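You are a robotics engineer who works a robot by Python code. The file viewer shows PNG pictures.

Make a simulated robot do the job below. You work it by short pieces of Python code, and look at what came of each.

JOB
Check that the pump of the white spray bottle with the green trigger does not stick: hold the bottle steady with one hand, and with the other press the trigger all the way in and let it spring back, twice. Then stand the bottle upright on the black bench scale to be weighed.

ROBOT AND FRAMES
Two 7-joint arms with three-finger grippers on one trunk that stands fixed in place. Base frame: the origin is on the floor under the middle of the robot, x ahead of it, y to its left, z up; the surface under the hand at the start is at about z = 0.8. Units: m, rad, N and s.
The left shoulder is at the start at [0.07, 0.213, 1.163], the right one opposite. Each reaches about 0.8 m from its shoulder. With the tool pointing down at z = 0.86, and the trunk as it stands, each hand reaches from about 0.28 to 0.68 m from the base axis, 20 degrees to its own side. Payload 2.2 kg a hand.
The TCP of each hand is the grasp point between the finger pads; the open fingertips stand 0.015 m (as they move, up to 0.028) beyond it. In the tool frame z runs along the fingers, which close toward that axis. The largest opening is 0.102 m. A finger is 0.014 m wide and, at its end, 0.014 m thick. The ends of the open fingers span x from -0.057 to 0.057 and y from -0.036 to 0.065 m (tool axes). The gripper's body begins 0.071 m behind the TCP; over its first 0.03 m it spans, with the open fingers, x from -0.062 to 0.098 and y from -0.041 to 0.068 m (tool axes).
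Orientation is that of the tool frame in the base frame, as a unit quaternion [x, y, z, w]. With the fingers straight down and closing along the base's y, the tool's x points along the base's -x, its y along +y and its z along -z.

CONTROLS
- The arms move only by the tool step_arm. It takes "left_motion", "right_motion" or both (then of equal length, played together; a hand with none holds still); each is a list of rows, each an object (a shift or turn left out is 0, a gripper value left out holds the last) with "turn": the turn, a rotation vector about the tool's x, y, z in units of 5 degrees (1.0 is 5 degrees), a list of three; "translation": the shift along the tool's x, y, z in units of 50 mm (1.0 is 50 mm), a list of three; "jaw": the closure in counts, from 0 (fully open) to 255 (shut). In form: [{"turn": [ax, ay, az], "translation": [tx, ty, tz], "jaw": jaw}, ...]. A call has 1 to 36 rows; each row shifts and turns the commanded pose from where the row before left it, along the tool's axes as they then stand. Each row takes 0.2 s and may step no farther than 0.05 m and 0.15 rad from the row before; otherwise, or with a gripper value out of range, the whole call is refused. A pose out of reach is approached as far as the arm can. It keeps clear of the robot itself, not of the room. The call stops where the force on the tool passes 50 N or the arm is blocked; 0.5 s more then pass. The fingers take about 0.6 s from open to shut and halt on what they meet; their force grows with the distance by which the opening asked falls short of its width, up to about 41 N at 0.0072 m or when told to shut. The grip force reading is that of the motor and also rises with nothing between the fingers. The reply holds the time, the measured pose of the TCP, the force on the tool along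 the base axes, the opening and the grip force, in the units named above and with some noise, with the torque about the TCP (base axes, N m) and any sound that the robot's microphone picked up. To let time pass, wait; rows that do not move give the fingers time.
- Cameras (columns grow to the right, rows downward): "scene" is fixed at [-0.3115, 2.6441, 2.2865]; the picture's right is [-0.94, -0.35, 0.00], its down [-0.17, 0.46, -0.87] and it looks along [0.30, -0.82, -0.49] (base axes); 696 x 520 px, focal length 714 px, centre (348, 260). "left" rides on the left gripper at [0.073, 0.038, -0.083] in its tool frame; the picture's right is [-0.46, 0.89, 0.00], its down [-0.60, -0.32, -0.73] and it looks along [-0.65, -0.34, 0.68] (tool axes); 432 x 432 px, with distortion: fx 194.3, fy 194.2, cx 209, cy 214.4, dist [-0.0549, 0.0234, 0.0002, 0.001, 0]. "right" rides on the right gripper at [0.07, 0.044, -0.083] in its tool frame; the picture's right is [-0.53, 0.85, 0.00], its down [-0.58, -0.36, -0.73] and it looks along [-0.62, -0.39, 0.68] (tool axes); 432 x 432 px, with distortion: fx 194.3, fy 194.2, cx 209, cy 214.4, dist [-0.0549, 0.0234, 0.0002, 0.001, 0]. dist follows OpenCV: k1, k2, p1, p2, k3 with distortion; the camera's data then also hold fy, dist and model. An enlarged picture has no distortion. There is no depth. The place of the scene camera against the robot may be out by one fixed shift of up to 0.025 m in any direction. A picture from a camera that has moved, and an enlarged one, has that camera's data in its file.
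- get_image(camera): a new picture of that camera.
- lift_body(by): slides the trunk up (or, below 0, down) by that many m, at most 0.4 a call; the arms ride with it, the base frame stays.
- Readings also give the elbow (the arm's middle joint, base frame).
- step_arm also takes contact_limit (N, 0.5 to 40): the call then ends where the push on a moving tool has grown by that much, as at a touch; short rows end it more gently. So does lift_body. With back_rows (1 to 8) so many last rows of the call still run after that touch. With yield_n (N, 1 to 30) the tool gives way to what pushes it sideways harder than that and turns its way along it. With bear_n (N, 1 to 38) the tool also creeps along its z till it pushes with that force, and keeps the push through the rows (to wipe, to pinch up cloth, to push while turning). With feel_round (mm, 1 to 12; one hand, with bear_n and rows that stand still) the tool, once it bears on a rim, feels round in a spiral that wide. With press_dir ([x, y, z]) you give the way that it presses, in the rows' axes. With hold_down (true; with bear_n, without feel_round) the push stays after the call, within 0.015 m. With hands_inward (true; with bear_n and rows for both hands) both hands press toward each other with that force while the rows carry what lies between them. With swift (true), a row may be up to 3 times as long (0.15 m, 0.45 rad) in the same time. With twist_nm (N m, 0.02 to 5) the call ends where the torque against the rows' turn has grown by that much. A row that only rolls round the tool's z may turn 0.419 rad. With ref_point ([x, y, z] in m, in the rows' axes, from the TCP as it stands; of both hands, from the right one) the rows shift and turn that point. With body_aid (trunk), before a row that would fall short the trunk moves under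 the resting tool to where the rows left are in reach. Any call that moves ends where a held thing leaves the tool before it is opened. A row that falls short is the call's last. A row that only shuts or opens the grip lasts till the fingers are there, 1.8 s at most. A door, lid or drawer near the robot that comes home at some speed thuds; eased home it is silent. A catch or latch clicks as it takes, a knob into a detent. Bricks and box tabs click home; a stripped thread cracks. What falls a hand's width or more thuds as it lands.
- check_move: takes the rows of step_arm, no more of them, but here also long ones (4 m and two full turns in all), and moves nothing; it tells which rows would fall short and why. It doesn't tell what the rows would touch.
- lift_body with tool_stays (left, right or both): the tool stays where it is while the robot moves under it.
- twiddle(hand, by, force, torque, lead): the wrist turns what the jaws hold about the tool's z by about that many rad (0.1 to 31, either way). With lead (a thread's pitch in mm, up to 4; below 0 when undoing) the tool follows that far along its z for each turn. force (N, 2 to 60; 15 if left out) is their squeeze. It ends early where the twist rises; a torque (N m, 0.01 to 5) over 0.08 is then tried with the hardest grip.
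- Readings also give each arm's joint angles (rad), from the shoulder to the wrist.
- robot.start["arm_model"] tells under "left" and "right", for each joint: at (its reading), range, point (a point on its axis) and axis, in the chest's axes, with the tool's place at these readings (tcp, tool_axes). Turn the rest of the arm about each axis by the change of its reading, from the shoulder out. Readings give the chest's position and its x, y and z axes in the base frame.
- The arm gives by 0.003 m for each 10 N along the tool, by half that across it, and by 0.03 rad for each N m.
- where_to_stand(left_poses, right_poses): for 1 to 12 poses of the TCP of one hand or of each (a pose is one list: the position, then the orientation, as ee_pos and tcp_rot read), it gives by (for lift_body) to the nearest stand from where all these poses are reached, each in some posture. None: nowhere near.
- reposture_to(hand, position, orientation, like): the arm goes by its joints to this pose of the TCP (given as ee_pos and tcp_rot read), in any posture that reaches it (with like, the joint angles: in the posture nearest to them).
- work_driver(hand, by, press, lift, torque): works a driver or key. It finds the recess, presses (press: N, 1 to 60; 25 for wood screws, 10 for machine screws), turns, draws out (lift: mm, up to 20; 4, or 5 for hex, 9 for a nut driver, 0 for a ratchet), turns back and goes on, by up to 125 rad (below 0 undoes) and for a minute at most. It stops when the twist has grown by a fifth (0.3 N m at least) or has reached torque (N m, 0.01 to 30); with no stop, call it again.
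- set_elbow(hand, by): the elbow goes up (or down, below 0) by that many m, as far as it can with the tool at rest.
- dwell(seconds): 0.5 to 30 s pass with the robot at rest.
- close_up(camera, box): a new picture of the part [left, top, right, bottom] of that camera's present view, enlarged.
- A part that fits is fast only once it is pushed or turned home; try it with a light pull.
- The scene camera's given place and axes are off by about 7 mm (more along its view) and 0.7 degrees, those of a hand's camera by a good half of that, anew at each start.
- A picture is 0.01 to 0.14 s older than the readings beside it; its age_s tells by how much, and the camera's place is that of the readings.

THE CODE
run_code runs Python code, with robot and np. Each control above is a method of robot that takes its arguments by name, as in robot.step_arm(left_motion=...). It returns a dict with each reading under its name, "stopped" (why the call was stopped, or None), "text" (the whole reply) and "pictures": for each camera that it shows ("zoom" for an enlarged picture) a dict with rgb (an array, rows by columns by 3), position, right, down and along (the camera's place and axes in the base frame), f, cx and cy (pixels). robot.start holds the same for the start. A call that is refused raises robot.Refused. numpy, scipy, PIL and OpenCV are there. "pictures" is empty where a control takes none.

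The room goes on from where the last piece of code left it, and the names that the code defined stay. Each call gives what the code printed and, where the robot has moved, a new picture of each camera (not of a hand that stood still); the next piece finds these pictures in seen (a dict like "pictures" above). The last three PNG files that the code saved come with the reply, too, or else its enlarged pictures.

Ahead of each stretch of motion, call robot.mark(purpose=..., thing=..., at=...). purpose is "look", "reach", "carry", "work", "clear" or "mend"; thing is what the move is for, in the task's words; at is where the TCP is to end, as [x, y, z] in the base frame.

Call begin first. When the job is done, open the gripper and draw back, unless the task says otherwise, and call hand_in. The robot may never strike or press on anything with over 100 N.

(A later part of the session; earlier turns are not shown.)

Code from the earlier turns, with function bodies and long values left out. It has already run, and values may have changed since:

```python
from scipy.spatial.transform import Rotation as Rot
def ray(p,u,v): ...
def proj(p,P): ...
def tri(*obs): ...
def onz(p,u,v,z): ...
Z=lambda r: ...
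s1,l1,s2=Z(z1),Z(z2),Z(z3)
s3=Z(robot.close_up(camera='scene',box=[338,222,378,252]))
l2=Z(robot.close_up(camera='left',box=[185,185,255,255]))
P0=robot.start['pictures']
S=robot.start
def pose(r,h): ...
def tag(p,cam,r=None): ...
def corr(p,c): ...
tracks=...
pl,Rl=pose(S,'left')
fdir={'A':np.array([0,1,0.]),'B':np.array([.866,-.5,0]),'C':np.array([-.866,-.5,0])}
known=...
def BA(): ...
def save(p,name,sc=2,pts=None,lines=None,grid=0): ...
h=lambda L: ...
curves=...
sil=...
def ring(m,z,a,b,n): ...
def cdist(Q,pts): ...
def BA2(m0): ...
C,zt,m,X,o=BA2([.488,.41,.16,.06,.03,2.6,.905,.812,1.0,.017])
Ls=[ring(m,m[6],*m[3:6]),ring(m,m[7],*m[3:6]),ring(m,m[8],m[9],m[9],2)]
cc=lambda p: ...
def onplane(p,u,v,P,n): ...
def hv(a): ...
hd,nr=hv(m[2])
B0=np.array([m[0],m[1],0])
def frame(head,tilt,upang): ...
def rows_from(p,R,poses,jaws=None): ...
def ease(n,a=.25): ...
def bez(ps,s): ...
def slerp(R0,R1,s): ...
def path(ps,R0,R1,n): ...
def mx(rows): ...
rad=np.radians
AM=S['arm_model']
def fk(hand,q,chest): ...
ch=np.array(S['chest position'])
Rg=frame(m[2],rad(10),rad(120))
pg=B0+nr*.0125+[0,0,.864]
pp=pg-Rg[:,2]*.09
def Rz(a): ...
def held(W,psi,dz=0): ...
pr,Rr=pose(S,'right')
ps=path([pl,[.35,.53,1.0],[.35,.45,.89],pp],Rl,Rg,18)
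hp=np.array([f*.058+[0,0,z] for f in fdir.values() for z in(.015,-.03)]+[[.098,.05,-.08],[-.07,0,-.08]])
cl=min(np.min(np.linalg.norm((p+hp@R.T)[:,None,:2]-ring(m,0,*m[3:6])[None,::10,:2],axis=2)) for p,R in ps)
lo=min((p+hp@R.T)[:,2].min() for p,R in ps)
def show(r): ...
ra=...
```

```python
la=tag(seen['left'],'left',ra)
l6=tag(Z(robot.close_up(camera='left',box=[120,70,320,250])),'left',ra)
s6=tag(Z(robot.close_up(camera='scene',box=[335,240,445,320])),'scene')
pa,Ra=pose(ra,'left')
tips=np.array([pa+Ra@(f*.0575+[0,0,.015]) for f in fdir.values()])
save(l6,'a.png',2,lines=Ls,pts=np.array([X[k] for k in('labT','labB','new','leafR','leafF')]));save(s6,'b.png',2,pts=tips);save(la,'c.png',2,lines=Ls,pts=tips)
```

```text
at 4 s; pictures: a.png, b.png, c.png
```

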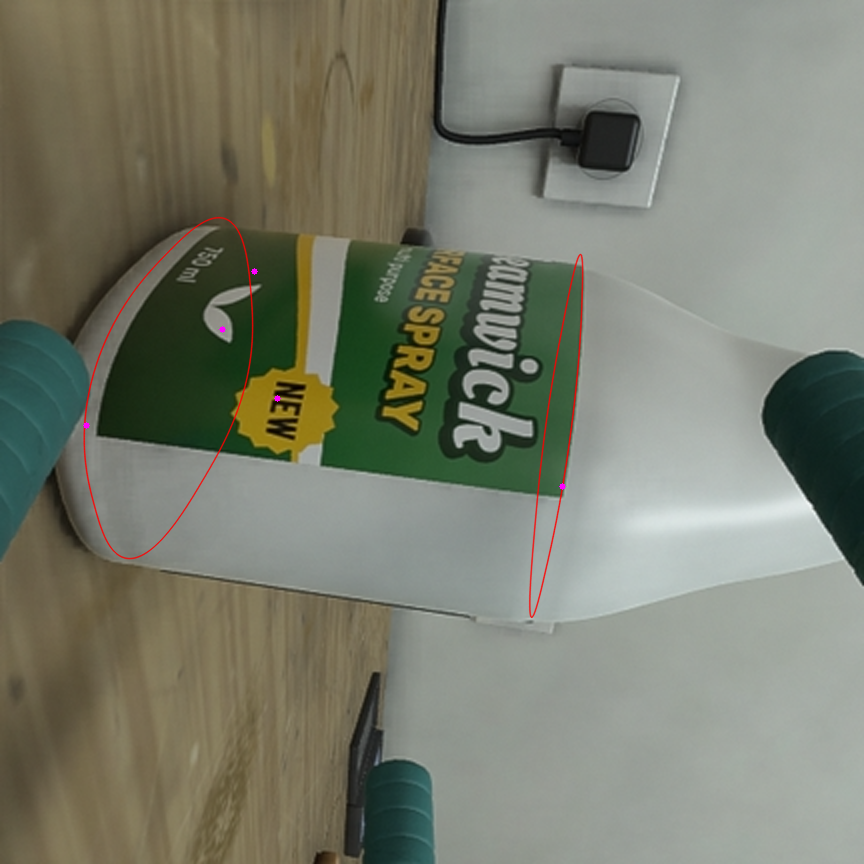

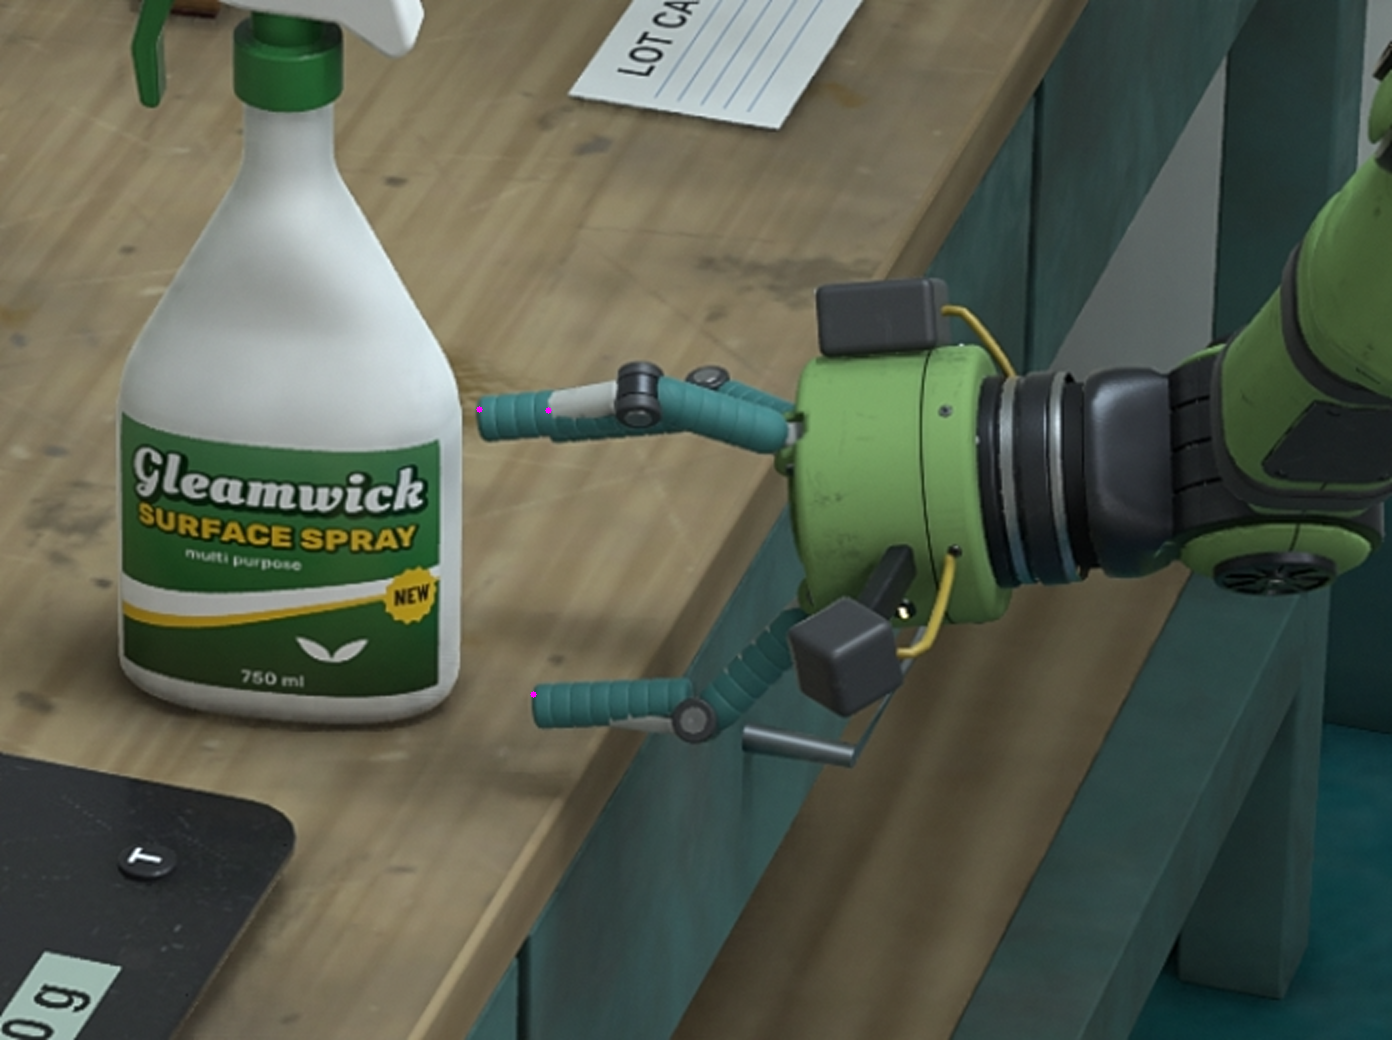

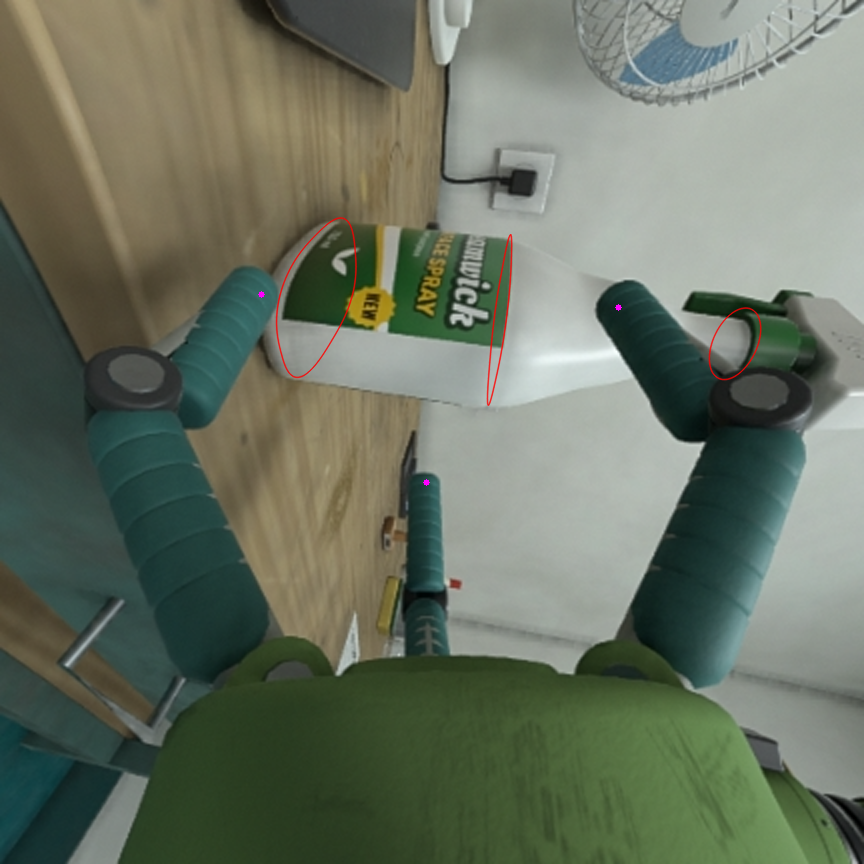

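```python
for k,uv in dict(labT=(562,497),labB=(97,436),new=(286,411),leafR=(228,343),leafF=(261,285)).items(): tracks[k].append((l6,*h(uv)))
curves+= [('top',l6,h([(582,266),(582,320),(578,390),(570,450),(562,497)])),('bot',l6,h([(97,436),(108,372),(135,315),(170,265),(205,233)]))]
sil+=[('body',l6,*h([250,230]),0),('body',l6,*h([570,263]),0),('body',l6,*h([170,573]),0),('body',l6,*h([465,616]),0)]
known+=[(s6,*h([480,417]),tips[0]),(s6,*h([535,706]),tips[1]),(la,*h([253,291]),tips[1]),(la,*h([621,303]),tips[0]),(la,*h([424,482]),tips[2])]
C,zt,m,X,o=BA2(m)
print(C.reshape(3,6),zt,m,np.degrees(m[2]),o.cost)
for n in ('seamF','seamR','T','d1','d3','labT','labB'):print(n,X[n])
Ls=[ring(m,m[6],*m[3:6]),ring(m,m[7],*m[3:6]),ring(m,m[8],m[9],m[9],2)]
save(l6,'a.png',2,lines=Ls,pts=np.array([X[k] for k in('labT','labB','new','leafR','leafF')]))
```

```text
[[ 0.0069  0.0029 -0.0136 -0.0005 -0.0088 -0.0023]
 [ 0.0008 -0.0024 -0.0004  0.0068 -0.0006  0.0055]
 [ 0.0024 -0.0007  0.0002  0.0004  0.0019 -0.0004]] 0.8008205664617775 [0.4909 0.4064 0.1726 0.0526 0.0289 2.5706 0.8994 0.8128 1.0075 0.0163] 9.89178814102494 26.47623978318452
seamF [0.5312 0.4135 1.0701]
seamR [0.4666 0.4026 1.0671]
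T [0.4857 0.5464 0.821 ]
d1 [0.4737 0.6003 0.8195]
d3 [0.4982 0.6596 0.819 ]
labT [0.4407 0.4132 0.8993]
labB [0.4399 0.4137 0.8136]
at 4 s; pictures: a.png
```

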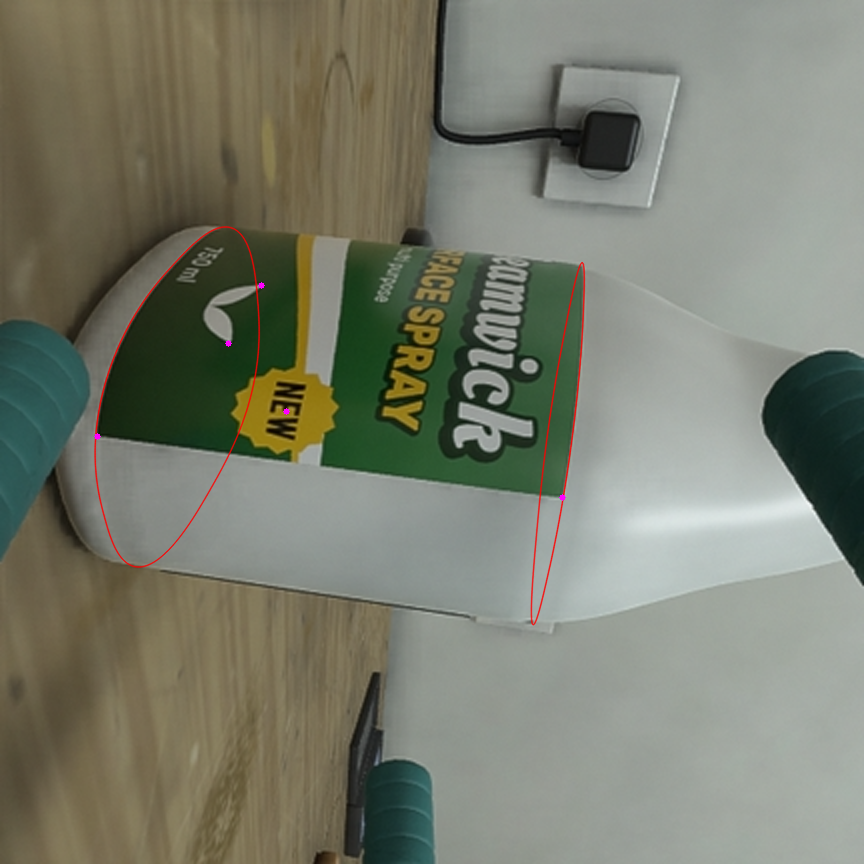

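```python
hd,nr=hv(m[2]);B0=np.array([m[0],m[1],0])
Rg=frame(m[2],rad(10),rad(120));pg=B0+nr*.0125+[0,0,.8645]
ps=path([pa,pg-Rg[:,2]*.06,pg],Ra,Rg,7)
robot.mark(purpose='reach',thing='white spray bottle',at=pg.tolist())
rb=robot.step_arm(left_motion=rows_from(pa,Ra,ps))
def sh(r,hands=('left',)):
    print('t',r['t'],'stopped',r['stopped'],'chest',r['chest position'])
    for k,v in r.items():
        if any(k.startswith(x) for x in hands) or not(k.startswith('left') or k.startswith('right') or k in('t','stopped','pictures','text','chest axes','chest position','trunk travel left (down, up)')):print(' ',k,v)
sh(rb);print(pg)
s7=tag(Z(robot.close_up(camera='scene',box=[325,235,425,310])),'scene')
```

```text
t 5.9 stopped None chest [0.001, -0.0005, 1.1628]
  left_ee_pos [0.4908, 0.4193, 0.8631]
  left_tcp_rot [0.326, 0.692, 0.367, 0.529]
  left_contact_force [0.4, 0.0, 0.3]
  left_moment [0.01, 0.0, 0.01]
  left_finger_gap 0.1
  left_grip_force 0.1
  left_joint angles [1.11, 1.358, -2.063, 1.923, -0.869, -1.061, 1.365]
  left_elbow [0.1439, 0.5004, 1.1111]
  left joints allow a turn about the tool's z of [4.363, -1.571]
[0.4888 0.4187 0.8645]
at 6 s; pictures: scene, left, 032_zoom.png
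```

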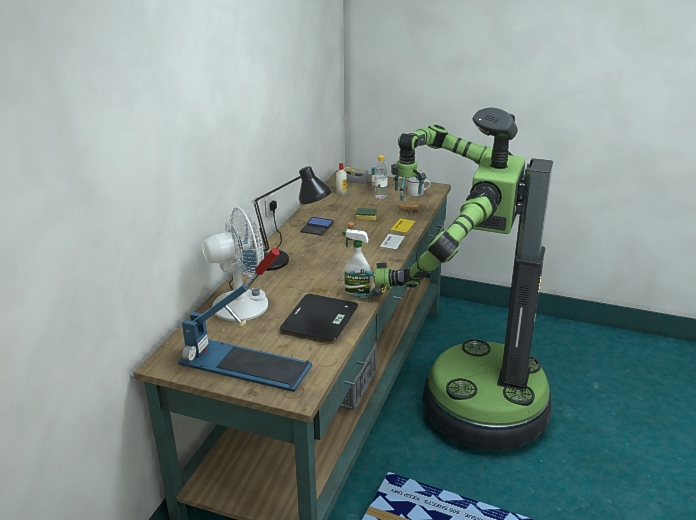

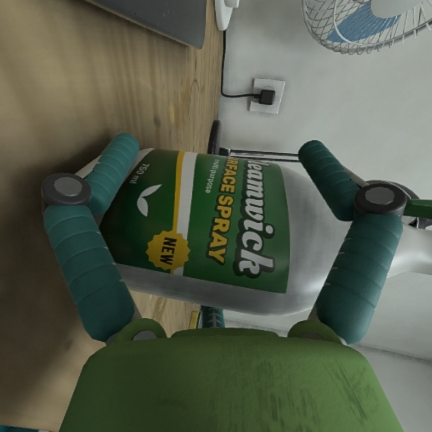

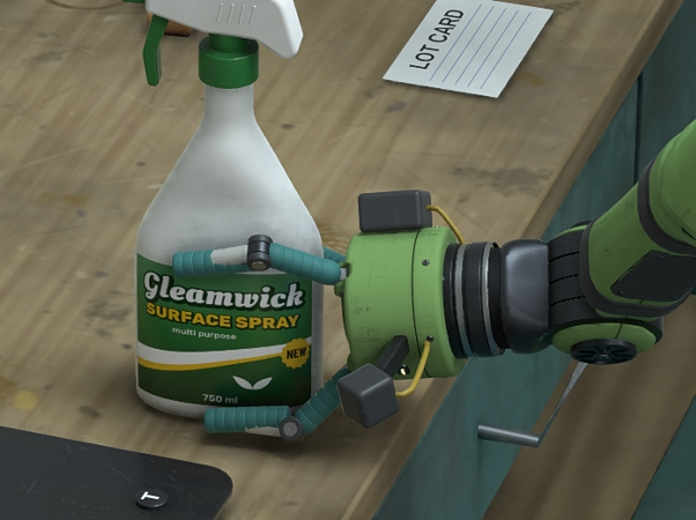

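```python
rc=robot.step_arm(left_motion=[{'jaw':j} for j in(30,55,80,120)])
sh(rc)
s8=tag(Z(robot.close_up(camera='scene',box=[315,220,425,305])),'scene')
lc=tag(robot.get_image(camera='left')['pictures']['left'],'left',rc)
kp=np.array([X[k] for k in('labT','labB','new','leafR','leafF','seamF','seamR')])
save(s8,'a.png',2,pts=kp,lines=Ls);save(lc,'b.png',2,pts=kp[:5])
```

```text
t 16.5 stopped None chest [-0.0006, -0.0013, 1.1637]
  left_ee_pos [0.4897, 0.4187, 0.865]
  left_tcp_rot [0.326, 0.692, 0.367, 0.529]
  left_contact_force [0.4, -1.4, 1.5]
  left_mean force [0.03, -1.83, 1.14]
  left_moment [0.05, 0.01, -0.01]
  left_finger_gap 0.0763
  left_grip_force 35.3
  left_joint angles [1.11, 1.36, -2.063, 1.925, -0.869, -1.059, 1.363]
  left_elbow [0.1439, 0.5004, 1.1111]
  left joints allow a turn about the tool's z of [4.363, -1.571]
at 17 s; pictures: scene, left, a.png, b.png
```

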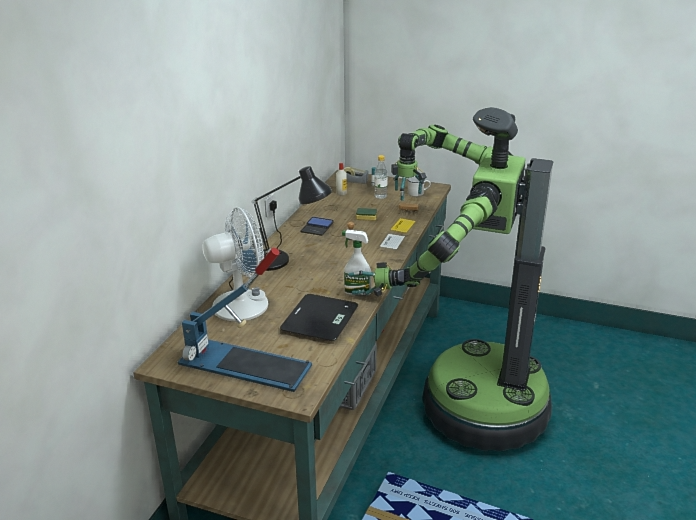

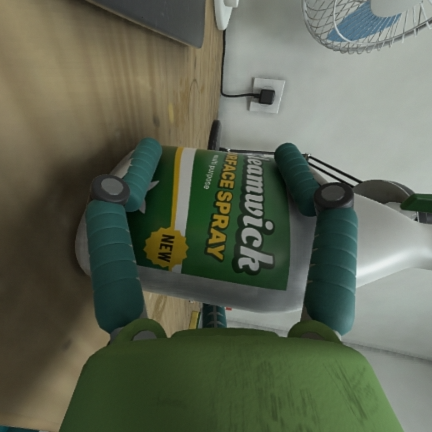

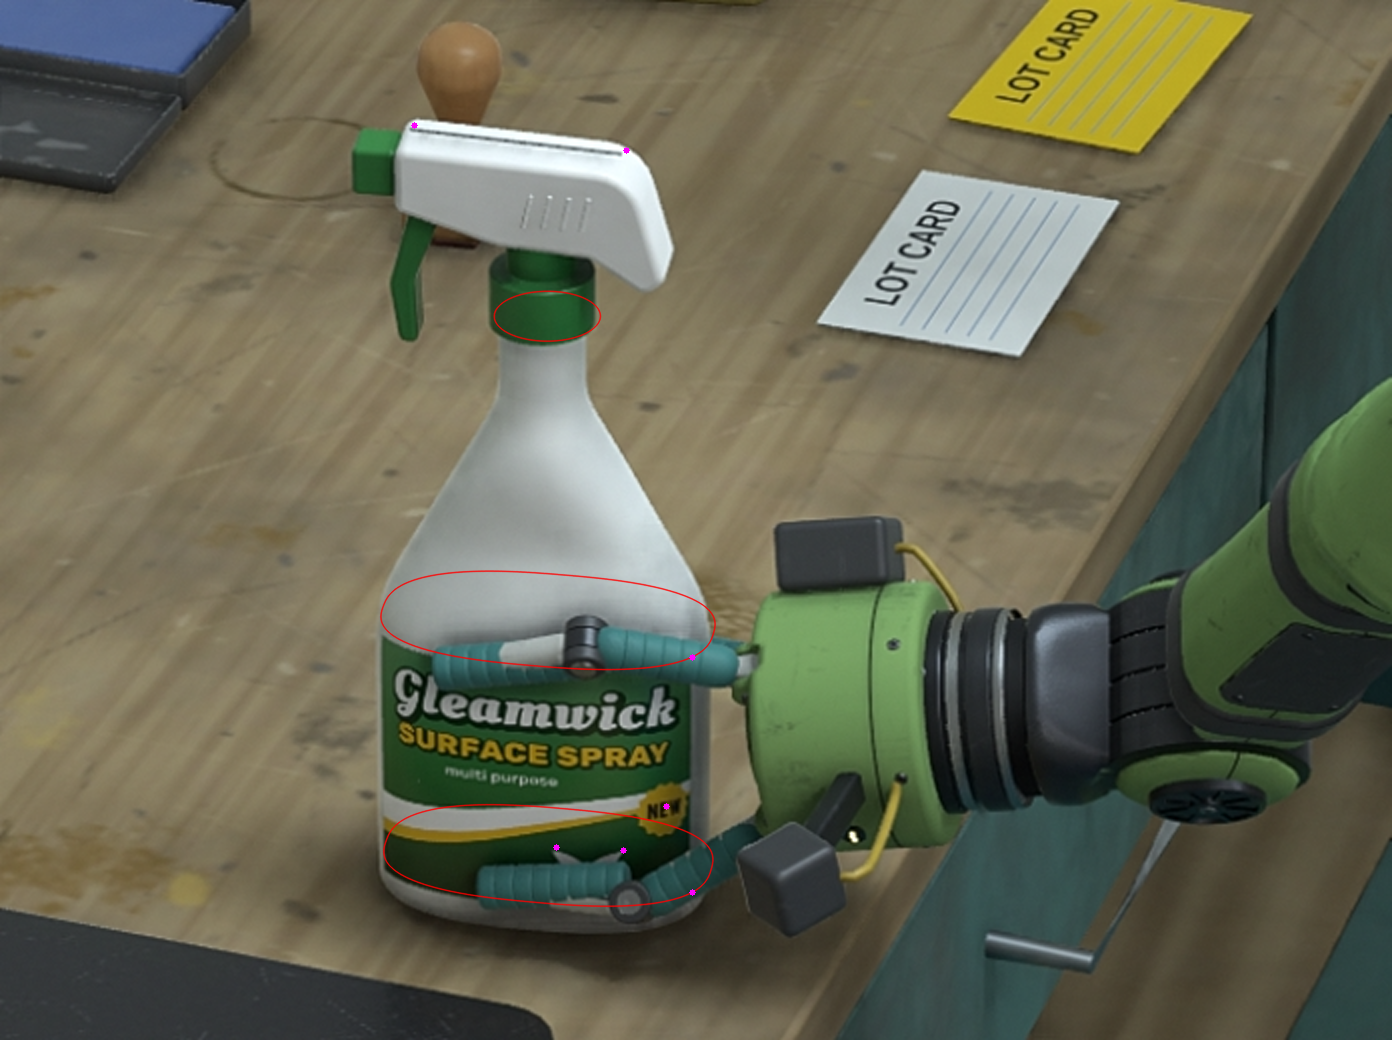

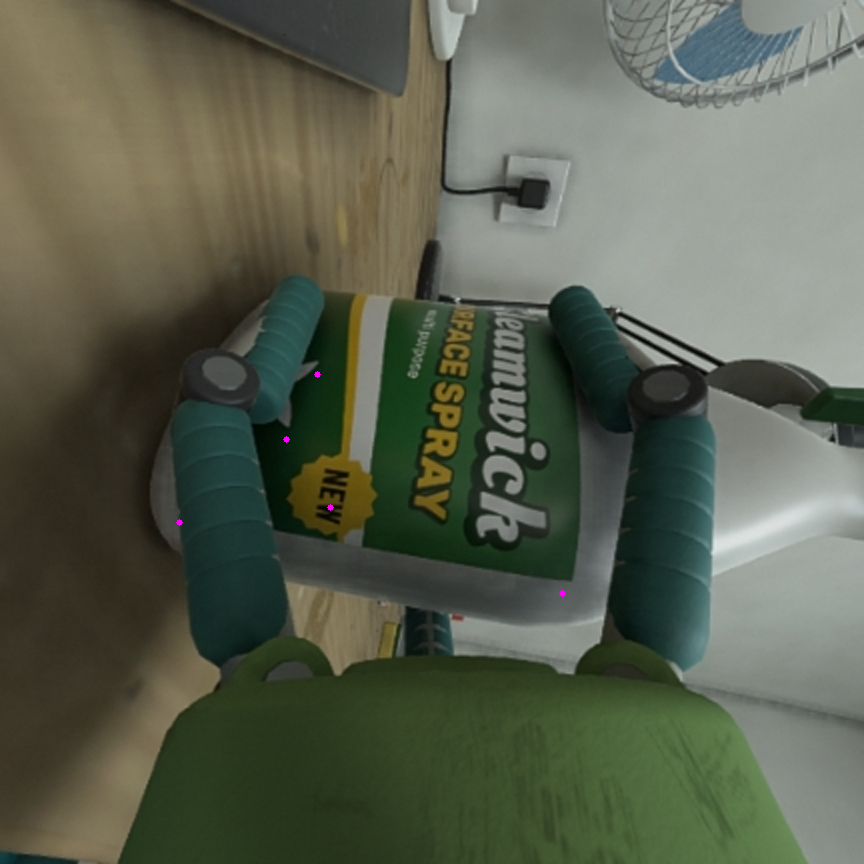

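```python
pc,Rc=pose(rc,'left');prr,Rrr=pose(rc,'right')
Bc=B0+hd*.001+nr*.0013
def held(W,psi,dz=0): 
    Q=Rz(psi-m[2]);return np.array([W[0],W[1],dz])+Q@(pc-Bc),Q@Rc
W=np.array([.49,.35,0]);psi=rad(-35);hd2,nr2=hv(psi)
n=18
psL=[]
for i in range(1,n+1):
    t=i/n;u=np.clip((t-.1)/.85,0,1);u=u*u*(3-2*u)
    up_=np.clip(t/.25,0,1);dn=np.clip((t-.7)/.3,0,1)
    dz=.02*up_*up_*(3-2*up_)-.013*dn*dn*(3-2*dn)
    psL.append(held(Bc+(W-Bc)*u,m[2]+(psi-m[2])*u,dz))
Rp=frame(psi+np.pi/2,rad(10),rad(60))
pt=W+[0,0,1.012]+hd2*.072-nr2*.012
pre=pt-Rp[:,2]*.06
psR=path([prr,pre-Rp[:,2]*.08,pre],Rrr,Rp,n)
rl=rows_from(pc,Rc,psL,[255]+[None]*(n-1));rr=rows_from(prr,Rrr,psR,[min(255,30*(i+1)) for i in range(n)])
print(mx(rl),mx(rr),pre)
ck=robot.check_move(left_motion=rl,right_motion=rr)['text'];print(ck)
if 'every row' in ck:
    robot.mark(purpose='carry',thing='white spray bottle',at=held(W,psi)[0].tolist())
    rd=robot.step_arm(left_motion=rl,right_motion=rr);sh(rd,('left','right'));print(psL[-1][0])
    s9=tag(Z(robot.close_up(camera='scene',box=[315,205,435,300])),'scene')
```

```text
(np.float64(0.006546038971219784), np.float64(0.07670199592395349)) (np.float64(0.02061215146270018), np.float64(0.117866789803005)) [0.5082 0.2505 1.0224]
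every row is in reach
t 23.5 stopped None chest [0.0008, 0.0014, 1.1633]
  left_ee_pos [0.4968, 0.3579, 0.8708]
  left_tcp_rot [0.565, 0.518, 0.136, 0.627]
  left_contact_force [-0.4, 0.0, -8.0]
  left_moment [0.07, -0.05, 0.02]
  left_finger_gap 0.0763
  left_grip_force 34.1
  left_joint angles [1.197, 1.379, -2.058, 1.595, -2.185, -0.723, 2.412]
  left_elbow [0.1389, 0.502, 1.1205]
  right_ee_pos [0.5083, 0.2517, 1.0216]
  right_tcp_rot [0.413, 0.646, 0.642, 0.031]
  right_contact_force [0.9, -0.5, 1.0]
  right_moment [0.01, 0.01, 0.01]
  right_finger_gap 0.0
  right_grip_force 41.2
  right_joint angles [1.676, -0.052, -2.032, 1.618, -0.211, -0.695, -2.094]
  right_elbow [0.3717, -0.173, 1.1816]
  left joints allow a turn about the tool's z of [5.411, -0.698]
  right joints allow a turn about the tool's z of [3.491, -1.396]
[0.4963 0.3591 0.872 ]
at 24 s; pictures: scene, right, left, 040_zoom.png
```

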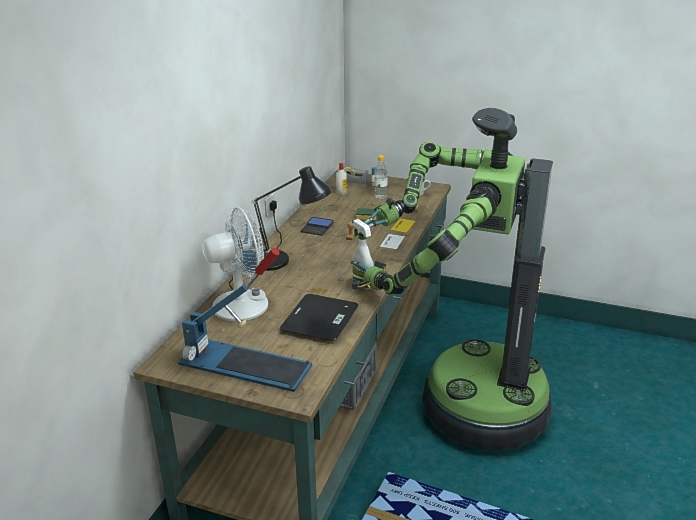

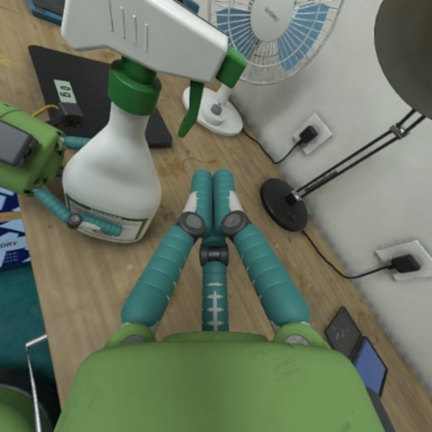

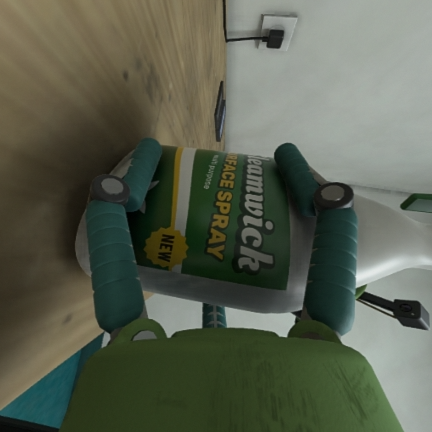

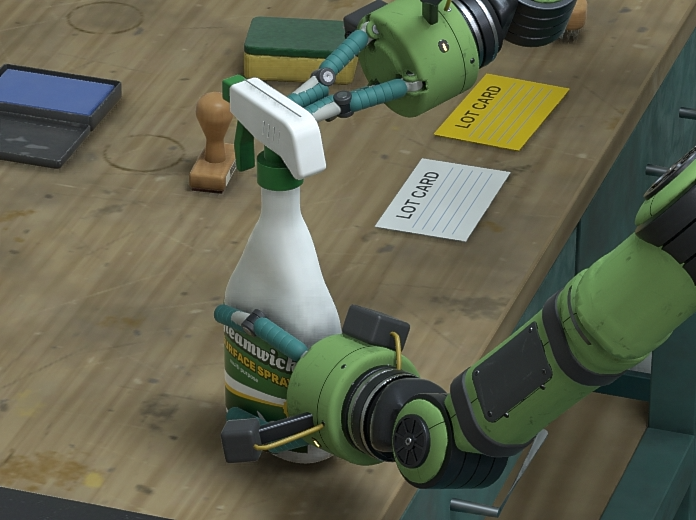

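```python
pd_,Rd=pose(rd,'left')
def shift_rows(R,d,n): return [{'translation':(R.T@np.array(d)/n/.05).tolist()} for _ in range(n)]
re=robot.step_arm(left_motion=shift_rows(Rd,[0,0,-.0075],3),contact_limit=12);sh(re,('left','right'))
g=robot.close_up(camera='right',box=[90,0,270,180]);print(g.keys())
r2=tag(Z(g),'right',re)
s10=tag(Z(robot.close_up(camera='scene',box=[340,205,400,250])),'scene')
l7=tag(Z(robot.close_up(camera='left',box=[352,180,432,280])),'left',re)
# trigger profile in the bottle's frame
def bpts(Wp,ps_,L): 
    a,b=hv(ps_);return np.array([Wp+a*x+b*y+[0,0,z] for x,y,z in L])
prof={}
for n_,(u,v,off) in dict(trigTopFront=(169,262,.006),knee=(146,350,.006),tipFront=(158,423,.006),tipBack=(181,424,.006),nozBot=(98,230,.008),nozTop=(97,178,.008),tail=(495,358,.012)).items():
    P=onplane(s3,u,v,B0+nr*off,nr);prof[n_]=((P-B0)@hd,off,P[2])
print(prof)
Lr=[(x,-y,z) for x,y,z in prof.values()]
save(r2,'a.png',2,pts=bpts(W,psi,Lr));save(s10,'b.png',1.5,pts=bpts(W,psi,prof.values()));save(l7,'c.png',2,pts=bpts(W,psi,list(prof.values())[:4]))
```

```text
t 24.5 stopped None chest [0.0006, 0.0014, 1.1634]
  left_ee_pos [0.4965, 0.3583, 0.8637]
  left_tcp_rot [0.564, 0.518, 0.138, 0.628]
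  left_contact_force [0.1, -0.8, -5.8]
  left_moment [0.14, -0.08, 0.01]
  left_finger_gap 0.0763
  left_grip_force 34.7
  left_joint angles [1.176, 1.361, -2.059, 1.574, -2.169, -0.745, 2.398]
  left_elbow [0.1476, 0.5051, 1.1164]
  right_ee_pos [0.5084, 0.2499, 1.0208]
  right_tcp_rot [0.413, 0.646, 0.642, 0.031]
  right_contact_force [0.2, 0.3, -0.5]
  right_moment [0.0, 0.01, 0.03]
  right_finger_gap 0.0
  right_grip_force 40.9
  right_joint angles [1.677, -0.051, -2.032, 1.618, -0.213, -0.693, -2.094]
  right_elbow [0.3706, -0.1716, 1.1802]
  left joints allow a turn about the tool's z of [5.411, -0.698]
dict_keys(['stopped', 'text', '2.31 times; it has an f, cx and cy of its own', 'pictures'])
{'trigTopFront': (np.float64(0.040637931684439105), 0.006, np.float64(1.0435880296070885)), 'knee': (np.float64(0.046353389974918946), 0.006, np.float64(1.0198142896289633)), 'tipFront': (np.float64(0.04366524342866612), 0.006, np.float64(1.000578637723501)), 'tipBack': (np.float64(0.03814480416814778), 0.006, np.float64(1.0007950886209867)), 'nozBot': (np.float64(0.057083123569483675), 0.008, np.float64(1.0516395850075322)), 'nozTop': (np.float64(0.05715574789091015), 0.008, np.float64(1.0652621749577529)), 'tail': (np.float64(-0.03764016138914308), 0.012, np.float64(1.0280639004534788))}
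at 24 s; pictures: scene, left, a.png, b.png, c.png
```

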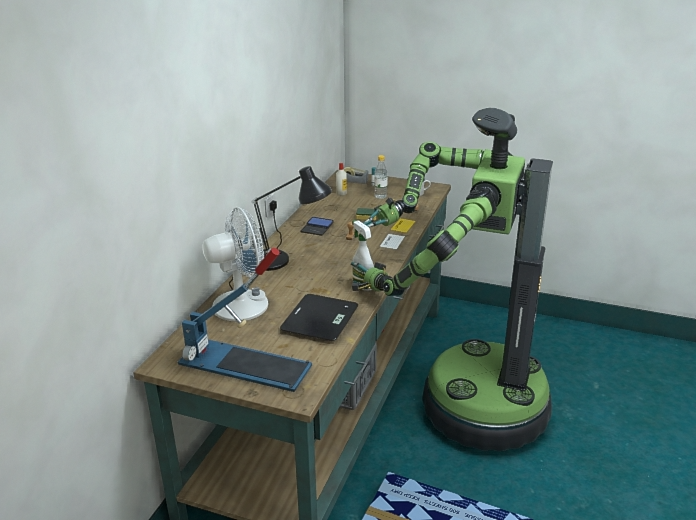

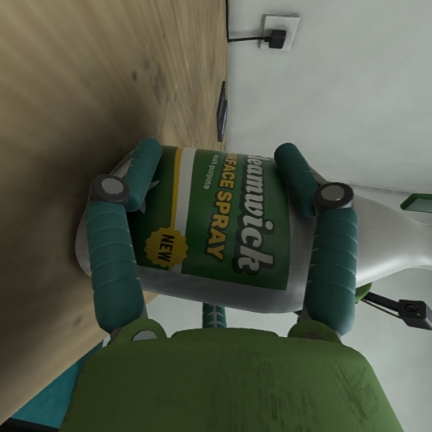

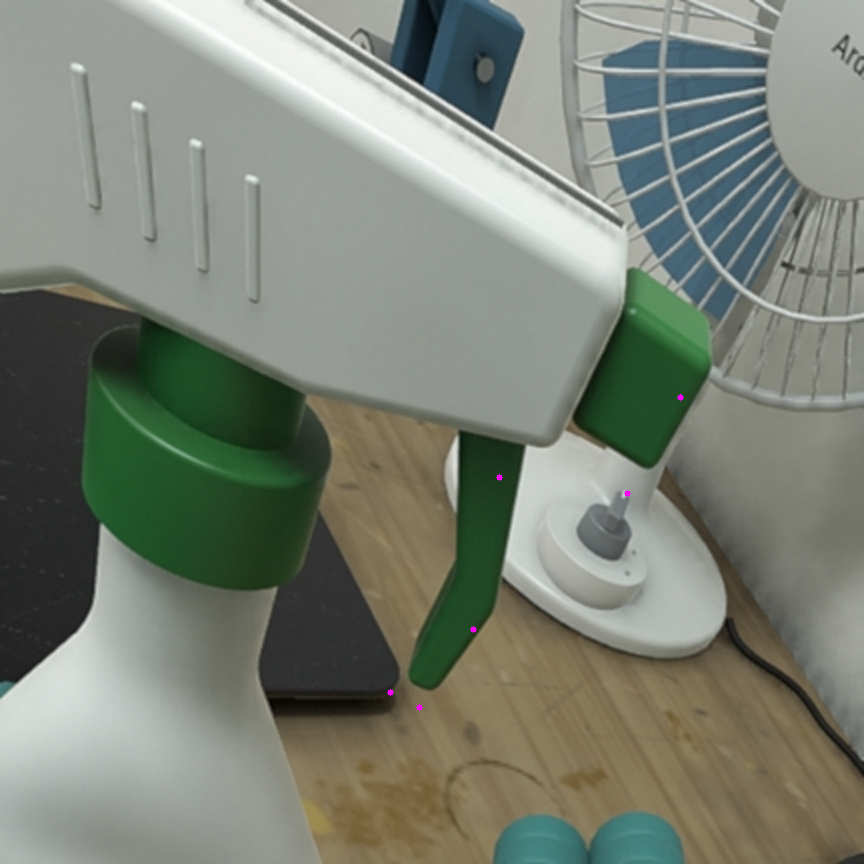

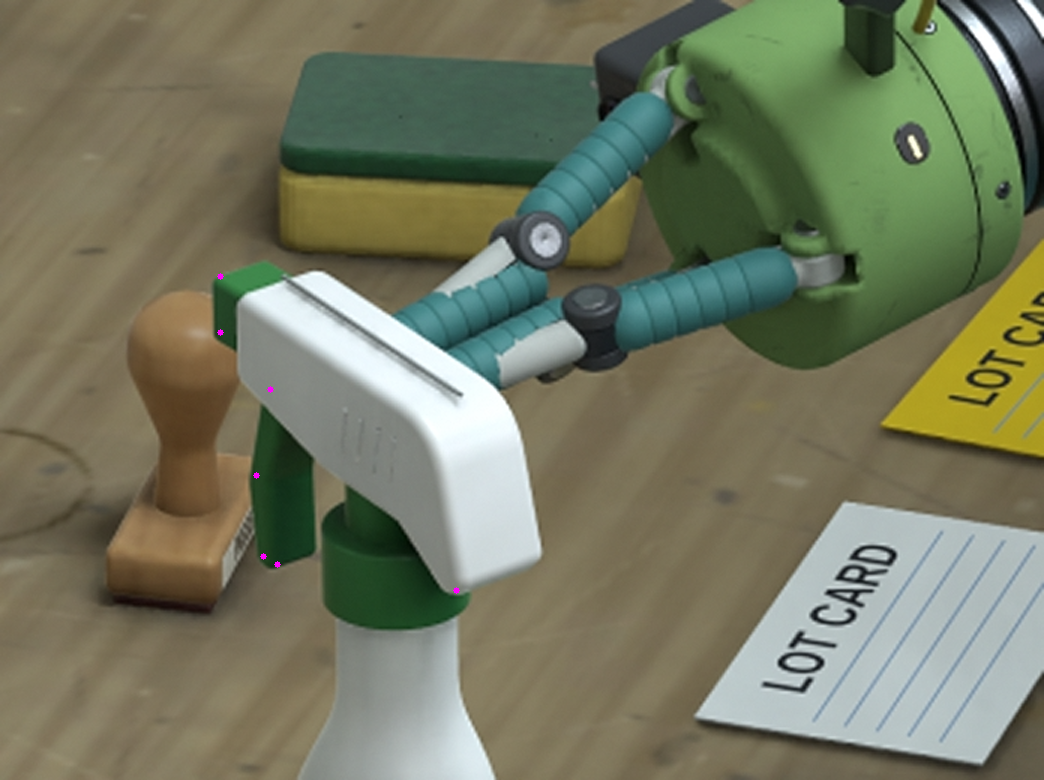

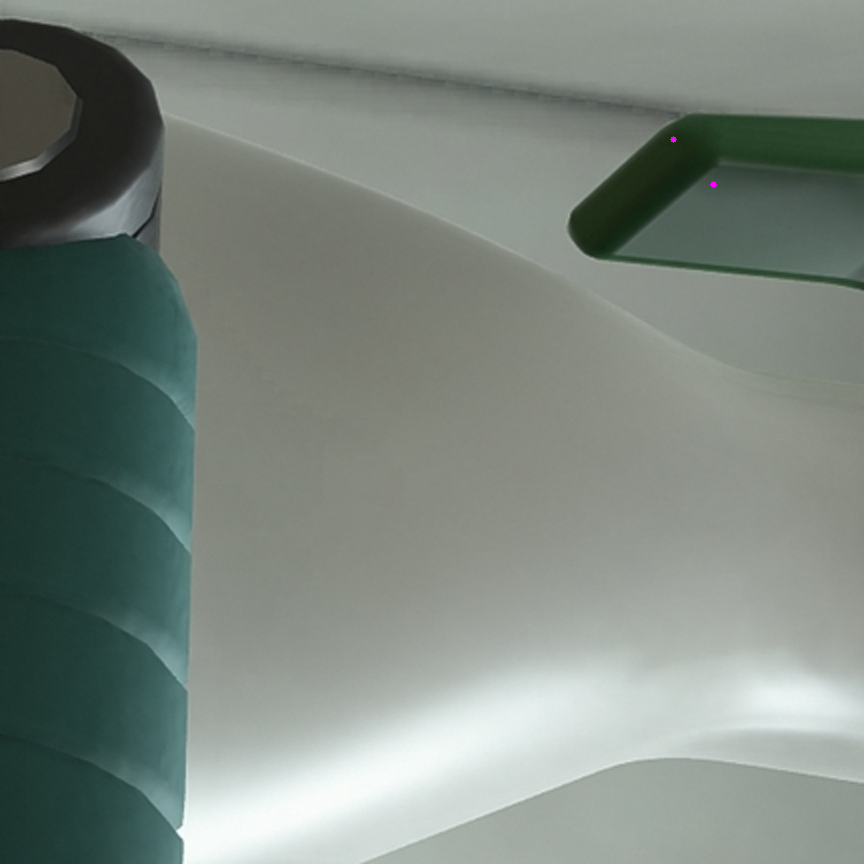

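```python
pe,Re=pose(re,'right');pe=(pe+pose(rd,'right')[0]+pre)/3
pt=W+[0,0,1.0125]+hd2*.069-nr2*.012
psR=path([pe,pt],Re,Rp,6)
robot.mark(purpose='reach',thing='green trigger',at=pt.tolist())
rf=robot.step_arm(right_motion=rows_from(pe,Re,psR),left_motion=shift_rows(Rd,[0,0,-.0018],2)+[{'translation':[0,0,0]}]*4);sh(rf,('left','right'));print(pt)
def look(r,pts=None):
    a=tag(Z(robot.close_up(camera='right',box=[110,30,290,230])),'right',r)
    b=tag(Z(robot.close_up(camera='scene',box=[335,210,395,255])),'scene')
    c=tag(Z(robot.close_up(camera='left',box=[352,170,432,280])),'left',r)
    save(a,'a.png',2,pts=pts);save(b,'b.png',1.5,pts=pts);save(c,'c.png',1.5,pts=pts)
    return a,b,c
pf,Rf=pose(rf,'right')
v0=look(rf,np.array([pf+Rf@(f*.008+[0,0,.025]) for f in fdir.values()]))
```

```text
t 26.8 stopped None chest [0.0006, 0.0007, 1.1623]
  left_ee_pos [0.4963, 0.3581, 0.8637]
  left_tcp_rot [0.565, 0.517, 0.139, 0.628]
  left_contact_force [-1.2, -0.2, 2.1]
  left_moment [0.12, -0.17, 0.0]
  left_finger_gap 0.0763
  left_grip_force 34.7
  left_joint angles [1.248, 1.347, -2.15, 1.569, -2.138, -0.764, 2.379]
  left_elbow [0.1508, 0.5002, 1.1213]
  right_ee_pos [0.54, 0.3009, 1.0108]
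  right_tcp_rot [0.409, 0.648, 0.642, 0.029]
  right_contact_force [0.9, 0.2, -0.3]
  right_moment [0.02, 0.02, -0.01]
  right_finger_gap 0.0
  right_grip_force 41.3
  right_joint angles [1.599, -0.22, -2.018, 1.265, -0.236, -0.52, -2.068]
  right_elbow [0.3583, -0.1185, 1.1579]
  left joints allow a turn about the tool's z of [5.411, -0.698]
  right joints allow a turn about the tool's z of [2.967, -1.047]
[0.5396 0.3006 1.0125]
at 27 s; pictures: scene, right, a.png, b.png, c.png
```

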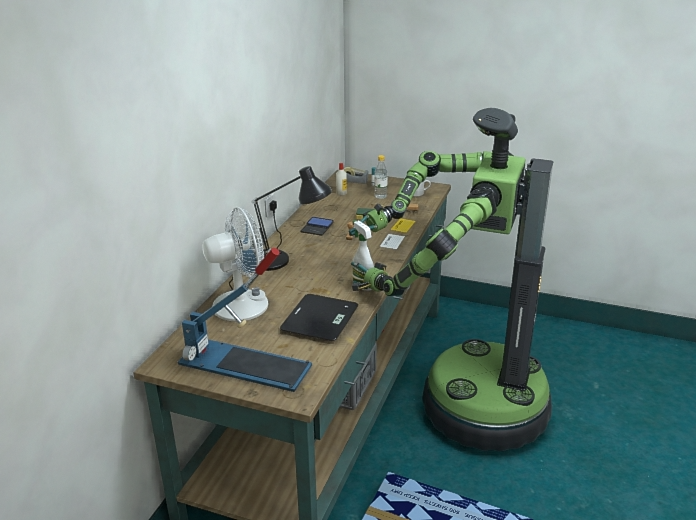

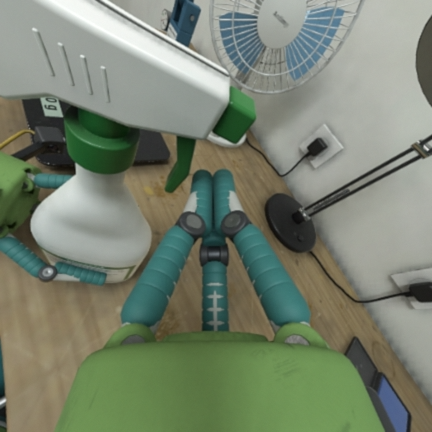

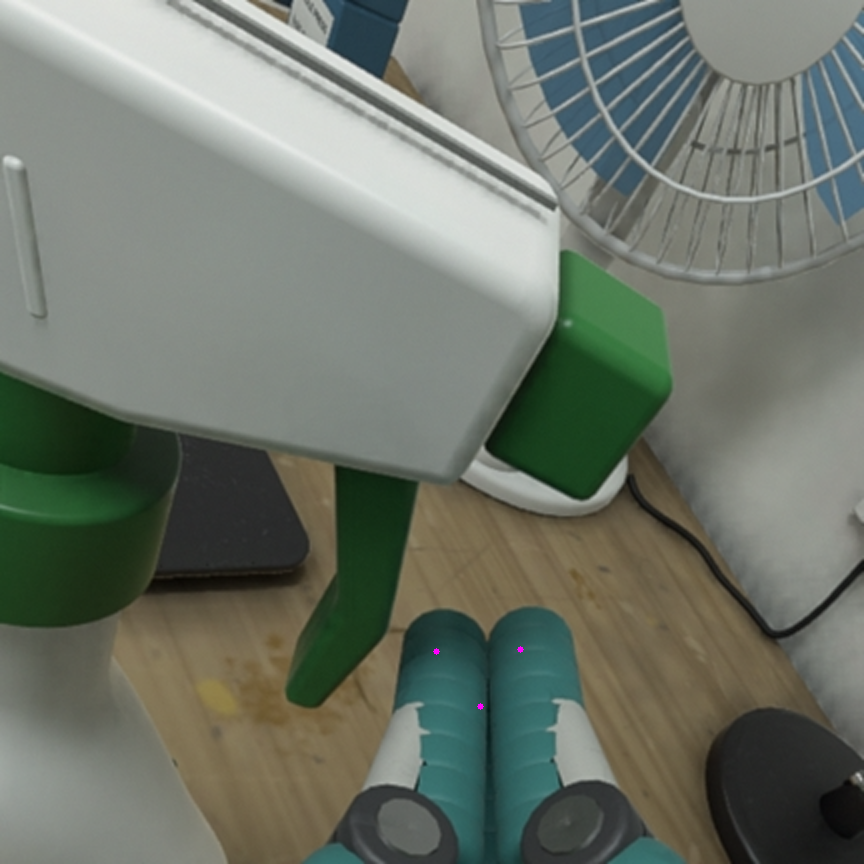

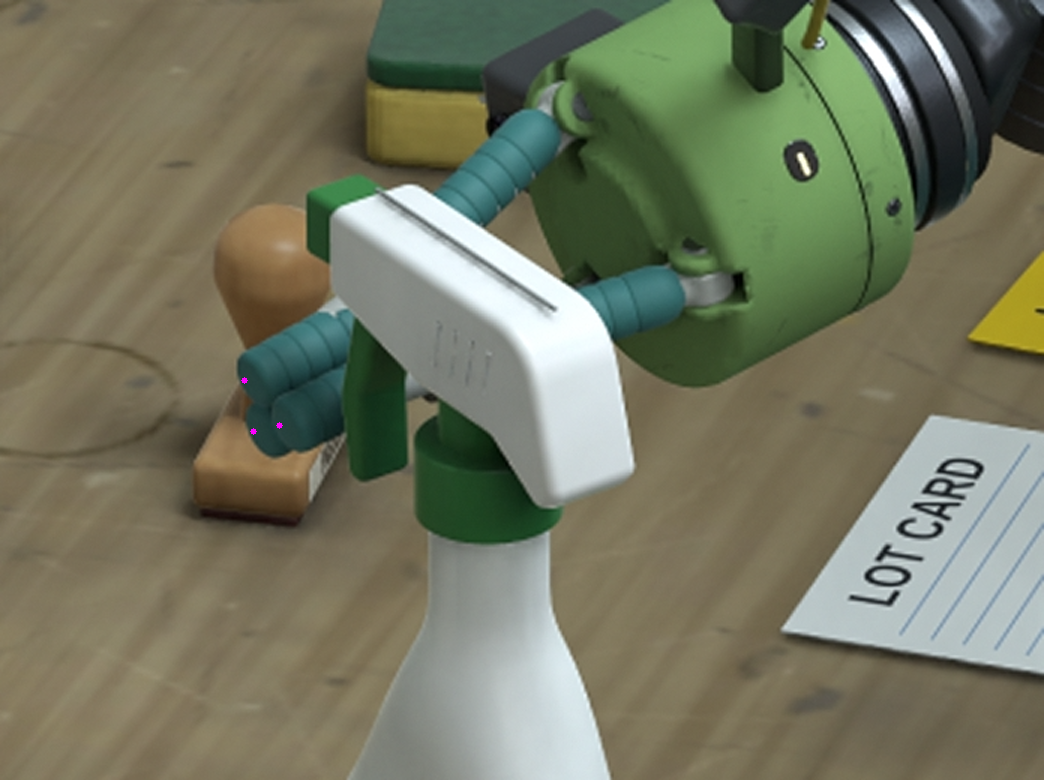

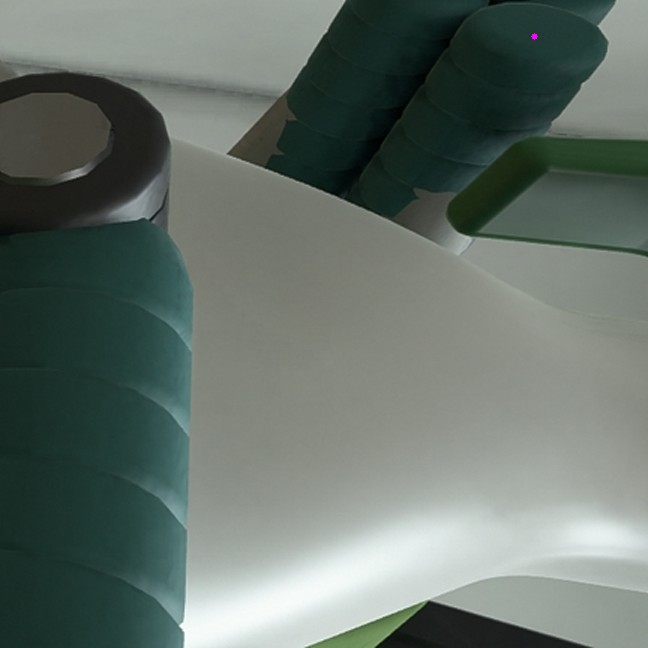

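```python
robot.mark(purpose='work',thing='green trigger',at=(pt-hd2*.032).tolist())
def rep(r):
    p=np.array(r['right_ee_pos']);F=np.array(r['right_contact_force']);FL=np.array(r['left_contact_force'])
    print('x',round((p-W)@hd2,4),'lat',round((p-W)@nr2,4),'z',p[2],'F',round(F@hd2,1),round(F@nr2,1),F[2],'FL',round(FL@hd2,1),FL[2],'ML',r['left_moment'],r['stopped'],[ (k,v) for k,v in r.items() if 'sound' in k or 'hear' in k])
rg=robot.step_arm(right_motion=shift_rows(Rf,-hd2*.019+[0,0,.0005],5),contact_limit=14);rep(rg);print(rg['text'])
v1=look(rg)
```

```text
x 0.0537 lat -0.0124 z 1.0131 F 6.3 -1.2 0.6 FL -4.8 4.6 ML [-0.21, -0.51, -0.15] None []
t: 28.3
left_ee_pos: [0.4943, 0.3596, 0.8646]
left_tcp_rot: [0.561, 0.513, 0.139, 0.635]
left_contact_force: [-2.5, 4.8, 4.6]
left_moment: [-0.21, -0.51, -0.15]
left_finger_gap: 0.0763
left_grip_force: 34.3
left_joint angles: [1.237, 1.344, -2.15, 1.559, -2.133, -0.792, 2.375]
left_elbow: [0.1494, 0.501, 1.1157]
right_ee_pos: [0.5269, 0.309, 1.0131]
right_tcp_rot: [0.412, 0.646, 0.642, 0.032]
right_contact_force: [4.5, -4.6, 0.6]
right_moment: [-0.02, 0.02, -0.08]
right_finger_gap: 0.0
right_grip_force: 41.1
right_joint angles: [1.611, -0.246, -2.025, 1.286, -0.199, -0.567, -2.082]
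right_elbow: [0.3569, -0.1178, 1.1618]
right joints allow a turn about the tool's z of: [2.618, -0.873]
trunk travel left (down, up): [-0.7, 0.24]
chest position: [0.0009, 0.0004, 1.1623]
chest axes: [[1.0, 0.0, 0.0001], [0.0, 1.0, 0.0005], [-0.0001, -0.0005, 1.0]]
at 28 s; pictures: scene, right, a.png, b.png, c.png
```

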